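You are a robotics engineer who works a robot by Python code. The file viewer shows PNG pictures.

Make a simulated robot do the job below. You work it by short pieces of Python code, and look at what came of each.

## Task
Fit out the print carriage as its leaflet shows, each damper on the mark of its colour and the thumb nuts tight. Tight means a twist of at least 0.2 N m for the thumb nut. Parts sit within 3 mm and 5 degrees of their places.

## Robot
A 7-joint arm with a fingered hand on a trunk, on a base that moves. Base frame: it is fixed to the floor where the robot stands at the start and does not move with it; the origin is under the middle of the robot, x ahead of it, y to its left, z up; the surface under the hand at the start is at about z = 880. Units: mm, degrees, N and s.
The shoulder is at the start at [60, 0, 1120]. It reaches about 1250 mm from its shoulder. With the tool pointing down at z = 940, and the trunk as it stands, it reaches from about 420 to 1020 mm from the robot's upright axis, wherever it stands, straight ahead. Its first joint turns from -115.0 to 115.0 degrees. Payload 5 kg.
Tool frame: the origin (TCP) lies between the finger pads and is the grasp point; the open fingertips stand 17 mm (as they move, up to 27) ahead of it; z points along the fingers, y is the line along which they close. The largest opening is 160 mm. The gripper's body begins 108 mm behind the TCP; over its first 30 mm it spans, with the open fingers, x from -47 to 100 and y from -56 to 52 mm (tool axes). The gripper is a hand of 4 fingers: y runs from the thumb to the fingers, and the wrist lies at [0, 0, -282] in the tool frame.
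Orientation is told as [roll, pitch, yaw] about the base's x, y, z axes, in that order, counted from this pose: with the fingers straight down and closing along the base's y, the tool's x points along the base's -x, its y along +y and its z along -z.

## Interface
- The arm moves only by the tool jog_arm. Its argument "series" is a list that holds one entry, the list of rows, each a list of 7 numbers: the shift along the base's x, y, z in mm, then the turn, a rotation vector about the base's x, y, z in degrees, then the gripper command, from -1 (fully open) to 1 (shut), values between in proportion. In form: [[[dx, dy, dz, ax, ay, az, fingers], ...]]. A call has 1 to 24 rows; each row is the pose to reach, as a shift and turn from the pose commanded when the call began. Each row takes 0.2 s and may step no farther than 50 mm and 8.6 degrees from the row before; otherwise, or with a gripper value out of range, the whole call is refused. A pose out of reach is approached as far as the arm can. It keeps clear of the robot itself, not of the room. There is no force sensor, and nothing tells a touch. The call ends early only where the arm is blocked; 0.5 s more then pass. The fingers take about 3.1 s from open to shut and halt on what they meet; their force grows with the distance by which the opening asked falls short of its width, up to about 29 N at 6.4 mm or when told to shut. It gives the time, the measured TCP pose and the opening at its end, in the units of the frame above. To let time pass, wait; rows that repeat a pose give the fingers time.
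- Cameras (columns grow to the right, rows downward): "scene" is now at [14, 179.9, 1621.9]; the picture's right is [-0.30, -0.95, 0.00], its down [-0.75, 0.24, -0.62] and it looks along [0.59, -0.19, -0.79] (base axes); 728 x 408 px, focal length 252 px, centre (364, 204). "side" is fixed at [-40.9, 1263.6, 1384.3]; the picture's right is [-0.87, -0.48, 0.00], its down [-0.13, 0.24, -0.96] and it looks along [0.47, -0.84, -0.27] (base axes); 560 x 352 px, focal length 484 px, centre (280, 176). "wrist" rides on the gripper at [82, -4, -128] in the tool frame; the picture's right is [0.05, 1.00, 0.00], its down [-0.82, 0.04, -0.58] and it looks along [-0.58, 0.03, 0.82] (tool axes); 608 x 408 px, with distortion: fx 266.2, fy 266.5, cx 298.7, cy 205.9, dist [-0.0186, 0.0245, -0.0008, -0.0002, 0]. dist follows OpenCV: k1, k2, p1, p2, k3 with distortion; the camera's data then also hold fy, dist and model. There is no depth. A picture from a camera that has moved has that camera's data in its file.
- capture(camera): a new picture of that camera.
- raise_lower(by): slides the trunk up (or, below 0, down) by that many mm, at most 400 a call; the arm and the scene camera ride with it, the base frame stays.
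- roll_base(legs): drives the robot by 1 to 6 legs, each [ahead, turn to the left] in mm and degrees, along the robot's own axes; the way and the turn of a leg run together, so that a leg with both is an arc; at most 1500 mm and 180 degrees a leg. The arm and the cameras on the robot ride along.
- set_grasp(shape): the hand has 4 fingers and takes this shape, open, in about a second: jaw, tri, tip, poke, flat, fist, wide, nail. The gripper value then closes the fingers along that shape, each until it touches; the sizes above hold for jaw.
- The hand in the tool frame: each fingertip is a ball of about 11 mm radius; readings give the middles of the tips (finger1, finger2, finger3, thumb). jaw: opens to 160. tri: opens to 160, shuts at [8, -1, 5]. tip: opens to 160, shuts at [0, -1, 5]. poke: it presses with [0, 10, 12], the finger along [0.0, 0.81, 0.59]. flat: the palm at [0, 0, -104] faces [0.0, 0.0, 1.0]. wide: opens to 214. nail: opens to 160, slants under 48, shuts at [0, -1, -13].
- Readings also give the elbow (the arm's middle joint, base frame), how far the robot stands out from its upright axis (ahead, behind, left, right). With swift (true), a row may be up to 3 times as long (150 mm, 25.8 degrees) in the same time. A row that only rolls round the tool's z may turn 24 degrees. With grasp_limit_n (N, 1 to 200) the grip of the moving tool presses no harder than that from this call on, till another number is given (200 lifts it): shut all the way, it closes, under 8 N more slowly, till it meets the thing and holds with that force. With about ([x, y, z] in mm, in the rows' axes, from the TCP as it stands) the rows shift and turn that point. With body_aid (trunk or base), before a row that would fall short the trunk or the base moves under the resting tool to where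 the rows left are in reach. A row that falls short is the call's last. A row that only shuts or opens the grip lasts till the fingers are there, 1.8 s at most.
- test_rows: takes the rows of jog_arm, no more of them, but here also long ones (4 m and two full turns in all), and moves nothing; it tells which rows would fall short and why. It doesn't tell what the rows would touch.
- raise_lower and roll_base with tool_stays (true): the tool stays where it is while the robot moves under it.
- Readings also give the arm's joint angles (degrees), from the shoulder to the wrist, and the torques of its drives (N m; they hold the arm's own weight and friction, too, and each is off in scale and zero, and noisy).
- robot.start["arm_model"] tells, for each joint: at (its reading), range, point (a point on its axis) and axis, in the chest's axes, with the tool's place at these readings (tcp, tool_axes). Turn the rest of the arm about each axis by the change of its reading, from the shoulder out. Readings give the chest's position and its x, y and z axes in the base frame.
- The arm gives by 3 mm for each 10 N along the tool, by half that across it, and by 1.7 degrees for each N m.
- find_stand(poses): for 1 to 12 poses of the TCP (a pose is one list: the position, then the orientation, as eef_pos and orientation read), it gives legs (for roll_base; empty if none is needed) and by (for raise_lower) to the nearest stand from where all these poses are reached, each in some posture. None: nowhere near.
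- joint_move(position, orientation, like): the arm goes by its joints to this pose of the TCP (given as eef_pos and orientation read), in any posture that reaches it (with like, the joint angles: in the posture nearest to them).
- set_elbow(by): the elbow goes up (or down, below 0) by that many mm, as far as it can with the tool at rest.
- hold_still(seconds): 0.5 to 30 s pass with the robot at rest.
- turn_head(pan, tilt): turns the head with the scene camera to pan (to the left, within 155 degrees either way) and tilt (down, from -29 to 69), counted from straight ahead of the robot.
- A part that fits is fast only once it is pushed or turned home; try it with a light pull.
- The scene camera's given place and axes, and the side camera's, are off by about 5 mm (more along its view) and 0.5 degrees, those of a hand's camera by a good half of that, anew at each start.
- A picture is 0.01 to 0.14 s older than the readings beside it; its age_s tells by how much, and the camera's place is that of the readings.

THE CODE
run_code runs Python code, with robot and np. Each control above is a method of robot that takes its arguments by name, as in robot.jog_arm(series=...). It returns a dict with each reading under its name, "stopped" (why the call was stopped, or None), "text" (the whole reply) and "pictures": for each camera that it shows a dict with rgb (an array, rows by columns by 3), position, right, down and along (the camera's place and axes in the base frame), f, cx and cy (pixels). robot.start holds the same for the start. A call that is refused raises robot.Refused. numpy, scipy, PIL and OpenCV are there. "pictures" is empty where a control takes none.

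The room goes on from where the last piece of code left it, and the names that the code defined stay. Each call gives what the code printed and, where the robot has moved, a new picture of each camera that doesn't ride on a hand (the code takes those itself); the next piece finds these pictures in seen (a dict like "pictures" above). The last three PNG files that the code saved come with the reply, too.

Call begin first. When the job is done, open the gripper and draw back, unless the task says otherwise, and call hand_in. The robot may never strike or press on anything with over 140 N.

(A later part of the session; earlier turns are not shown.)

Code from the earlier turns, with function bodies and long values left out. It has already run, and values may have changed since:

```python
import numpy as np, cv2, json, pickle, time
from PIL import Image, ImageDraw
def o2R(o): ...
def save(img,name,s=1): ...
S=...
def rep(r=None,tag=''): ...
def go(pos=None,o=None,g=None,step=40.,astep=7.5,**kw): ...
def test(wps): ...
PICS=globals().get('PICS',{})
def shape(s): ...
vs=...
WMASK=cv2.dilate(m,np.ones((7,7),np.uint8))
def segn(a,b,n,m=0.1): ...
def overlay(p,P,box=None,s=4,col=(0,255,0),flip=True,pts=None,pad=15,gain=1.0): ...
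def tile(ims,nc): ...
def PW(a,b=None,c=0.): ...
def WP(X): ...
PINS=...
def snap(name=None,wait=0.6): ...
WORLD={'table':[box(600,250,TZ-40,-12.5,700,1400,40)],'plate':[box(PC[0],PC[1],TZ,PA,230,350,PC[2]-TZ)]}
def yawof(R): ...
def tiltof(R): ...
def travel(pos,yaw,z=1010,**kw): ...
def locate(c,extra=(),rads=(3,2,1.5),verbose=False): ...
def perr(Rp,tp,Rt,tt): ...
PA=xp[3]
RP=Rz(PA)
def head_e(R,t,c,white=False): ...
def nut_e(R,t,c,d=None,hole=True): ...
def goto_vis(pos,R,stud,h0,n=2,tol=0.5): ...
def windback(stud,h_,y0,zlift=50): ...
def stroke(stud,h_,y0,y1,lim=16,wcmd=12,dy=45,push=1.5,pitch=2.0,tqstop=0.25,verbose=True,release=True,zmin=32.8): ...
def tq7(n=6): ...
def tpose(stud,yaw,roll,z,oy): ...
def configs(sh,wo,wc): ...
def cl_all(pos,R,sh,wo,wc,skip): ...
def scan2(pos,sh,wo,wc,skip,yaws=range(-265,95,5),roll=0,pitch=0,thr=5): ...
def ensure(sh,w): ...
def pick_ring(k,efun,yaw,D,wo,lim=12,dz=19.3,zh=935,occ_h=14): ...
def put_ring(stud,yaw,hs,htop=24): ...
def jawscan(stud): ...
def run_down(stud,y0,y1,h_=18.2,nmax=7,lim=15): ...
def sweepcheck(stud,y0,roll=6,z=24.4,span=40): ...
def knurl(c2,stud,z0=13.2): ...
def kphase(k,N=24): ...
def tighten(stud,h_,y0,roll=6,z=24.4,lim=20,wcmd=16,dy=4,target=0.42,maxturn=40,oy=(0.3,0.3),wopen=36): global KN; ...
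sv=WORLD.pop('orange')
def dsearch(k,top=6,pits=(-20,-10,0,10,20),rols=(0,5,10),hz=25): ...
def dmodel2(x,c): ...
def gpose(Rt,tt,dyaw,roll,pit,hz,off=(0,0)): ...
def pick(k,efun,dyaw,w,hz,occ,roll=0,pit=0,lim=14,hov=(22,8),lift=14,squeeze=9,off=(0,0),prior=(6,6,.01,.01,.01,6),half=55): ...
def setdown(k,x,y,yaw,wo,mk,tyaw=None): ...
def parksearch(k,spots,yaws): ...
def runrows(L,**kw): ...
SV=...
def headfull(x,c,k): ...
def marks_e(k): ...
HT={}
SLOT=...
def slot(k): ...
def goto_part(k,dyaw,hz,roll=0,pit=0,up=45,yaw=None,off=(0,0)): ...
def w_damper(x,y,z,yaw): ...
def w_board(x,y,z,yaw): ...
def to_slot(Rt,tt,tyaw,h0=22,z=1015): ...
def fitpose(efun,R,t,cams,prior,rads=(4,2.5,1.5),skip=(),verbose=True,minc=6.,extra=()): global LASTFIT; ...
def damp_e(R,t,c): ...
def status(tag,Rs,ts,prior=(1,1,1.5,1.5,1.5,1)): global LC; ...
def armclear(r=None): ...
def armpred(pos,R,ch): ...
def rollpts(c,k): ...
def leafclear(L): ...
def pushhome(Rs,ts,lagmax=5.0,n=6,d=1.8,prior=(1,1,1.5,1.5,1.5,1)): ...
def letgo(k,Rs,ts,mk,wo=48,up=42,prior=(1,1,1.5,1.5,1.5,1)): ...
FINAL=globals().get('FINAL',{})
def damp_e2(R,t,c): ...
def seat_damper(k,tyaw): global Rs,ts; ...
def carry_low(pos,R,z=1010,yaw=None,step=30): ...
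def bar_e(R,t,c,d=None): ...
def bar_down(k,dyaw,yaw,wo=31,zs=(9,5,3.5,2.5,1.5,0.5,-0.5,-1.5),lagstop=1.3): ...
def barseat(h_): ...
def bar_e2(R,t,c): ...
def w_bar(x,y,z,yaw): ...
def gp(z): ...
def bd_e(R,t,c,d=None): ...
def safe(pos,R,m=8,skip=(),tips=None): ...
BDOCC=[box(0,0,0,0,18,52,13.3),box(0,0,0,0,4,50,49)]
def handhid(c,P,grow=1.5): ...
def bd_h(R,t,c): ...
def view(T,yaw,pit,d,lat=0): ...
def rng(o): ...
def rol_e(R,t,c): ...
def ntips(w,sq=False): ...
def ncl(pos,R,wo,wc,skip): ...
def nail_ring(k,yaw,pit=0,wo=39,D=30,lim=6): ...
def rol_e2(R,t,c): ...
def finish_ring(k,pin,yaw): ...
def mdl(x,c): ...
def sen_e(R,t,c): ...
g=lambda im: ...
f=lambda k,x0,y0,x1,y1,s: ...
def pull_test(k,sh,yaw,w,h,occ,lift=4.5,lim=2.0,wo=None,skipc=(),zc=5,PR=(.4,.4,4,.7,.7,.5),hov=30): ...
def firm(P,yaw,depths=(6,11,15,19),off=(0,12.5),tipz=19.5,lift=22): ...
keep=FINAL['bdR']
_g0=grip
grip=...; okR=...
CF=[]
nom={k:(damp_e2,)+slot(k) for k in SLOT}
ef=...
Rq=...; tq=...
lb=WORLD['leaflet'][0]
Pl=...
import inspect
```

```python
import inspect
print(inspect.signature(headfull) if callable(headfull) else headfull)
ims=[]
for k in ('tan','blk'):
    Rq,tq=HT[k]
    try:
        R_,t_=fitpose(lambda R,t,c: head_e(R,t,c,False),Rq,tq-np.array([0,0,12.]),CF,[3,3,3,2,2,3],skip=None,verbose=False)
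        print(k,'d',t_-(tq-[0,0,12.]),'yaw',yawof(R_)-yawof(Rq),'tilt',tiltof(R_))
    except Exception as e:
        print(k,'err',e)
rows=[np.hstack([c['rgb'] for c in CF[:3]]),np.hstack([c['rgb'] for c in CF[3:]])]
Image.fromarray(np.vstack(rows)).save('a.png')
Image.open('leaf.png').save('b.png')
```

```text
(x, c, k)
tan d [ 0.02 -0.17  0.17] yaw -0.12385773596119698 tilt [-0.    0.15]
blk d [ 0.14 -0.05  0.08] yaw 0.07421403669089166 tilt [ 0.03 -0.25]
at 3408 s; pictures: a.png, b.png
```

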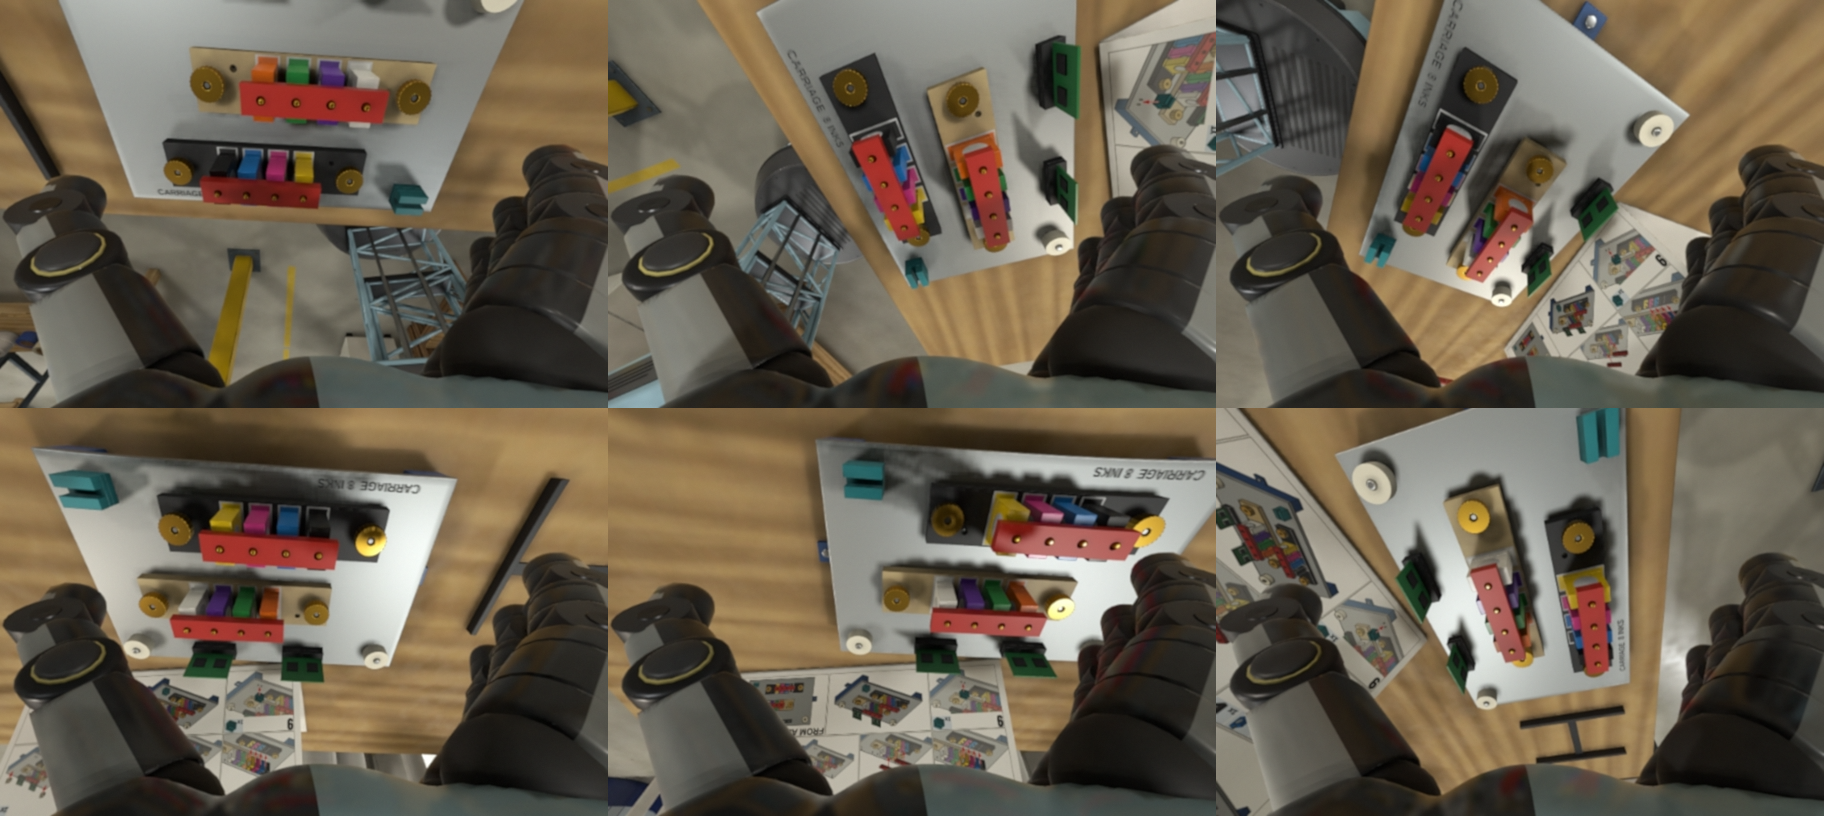

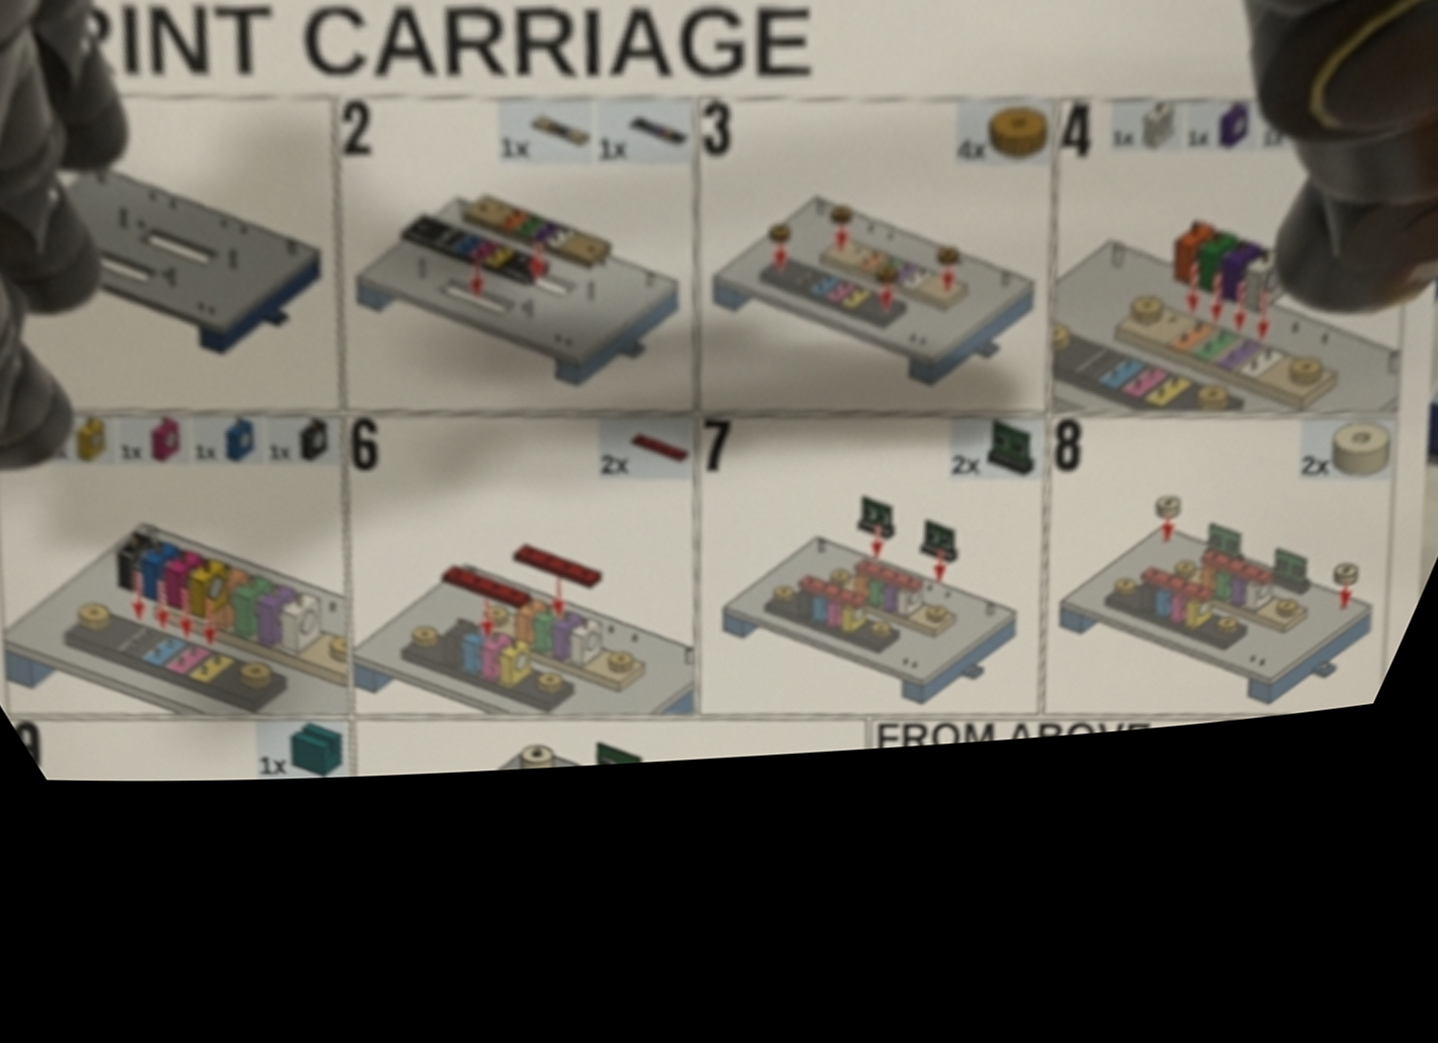

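```python
r=go([490,200,1120],step=25); rep(r)
r=go([370,40,1160],step=30); rep(r)
r=robot.hold_still(seconds=2.0); print(r['text'])
a=robot.capture(camera='scene')['pictures']['scene']['rgb']
b=robot.capture(camera='side')['pictures']['side']['rgb']
A_=Image.fromarray(a[110:290,200:480]).resize((1120,720),Image.LANCZOS)
B_=Image.fromarray(b[150:345,90:393]).resize((1120,720),Image.LANCZOS)
Image.fromarray(np.vstack([np.array(A_),np.array(B_)])).save('a.png')
```

```text
t 3409.3 pos [491.3, 201.1, 1119.4] ori [0.0, 0.1, 60.1] w 213.9 stop None q [31.2, 30.6, 68.6, 103.0, -30.8, 67.9, -103.2]
 t 3411.3 pos [370.9, 41.2, 1161.2] ori [-0.1, -0.2, 59.9] w 213.9 stop None q [82.8, 23.2, 104.2, 120.5, -24.4, 67.2, -117.8]
t: 3413.3
eef_pos: [371.0, 41.0, 1161.1]
orientation: [0.0, 0.0, 59.9]
gripper_width: 213.9
shape: wide
fingertips: [[30.5, 118.5, -12.6], [-0.2, 119.1, -10.3], [-30.0, 118.5, -11.8], [0.4, -119.9, -16.4]]
joint angles: [82.4, 23.0, 103.8, 120.3, -24.2, 67.4, -117.8]
joint torques: [-1.58, -8.81, 6.52, -14.34, 0.48, -0.15, -0.36]
elbow: [-11.0, -177.4, 1582.2]
trunk travel left (down, up): [-475.0, 515.0]
robot x, y, heading: [-136.4, -1.1, -0.5]
stands out: [632.0, 310.0, 350.0, 350.0]
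chest position: [-137.2, 1.0, 1120.1]
chest axes: [[1.0, -0.0039, 0.0], [0.0039, 1.0, 0.0], [0.0, 0.0, 1.0]]
head pan, tilt: [-3.0, 46.9]
at 3413 s; pictures: scene, side, a.png
```

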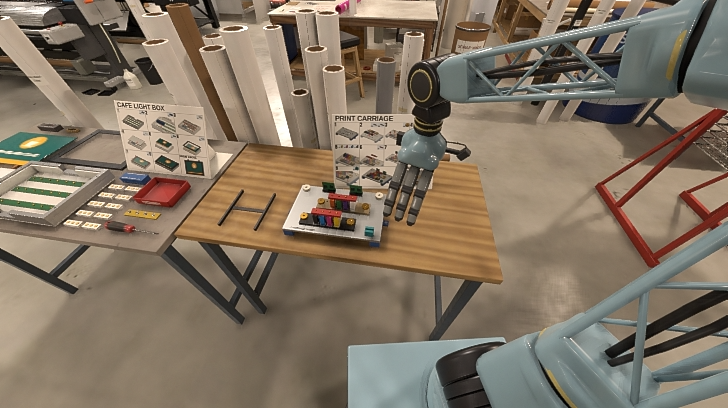

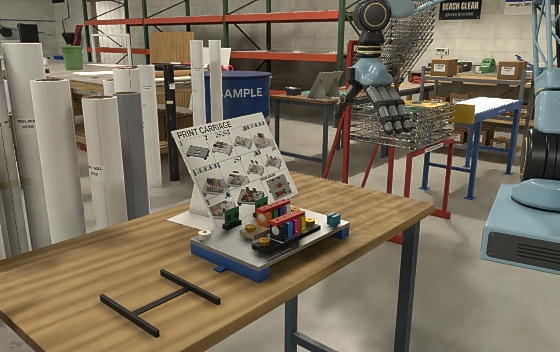

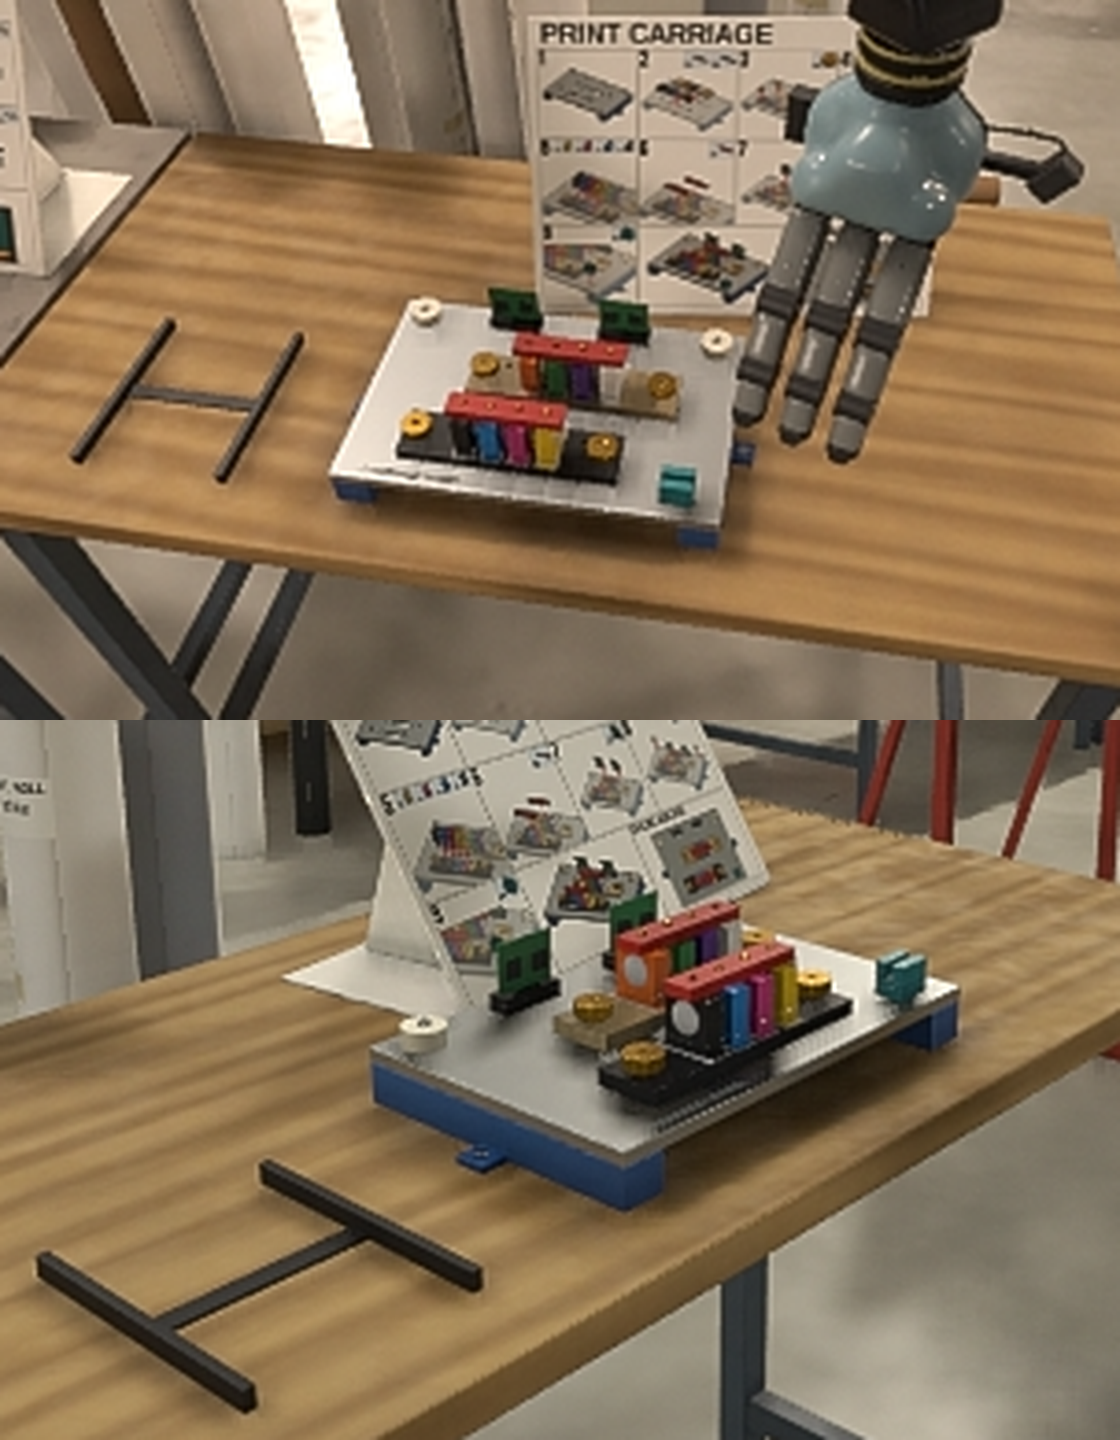

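Request:
hand_in()

```text
Handed in.
```

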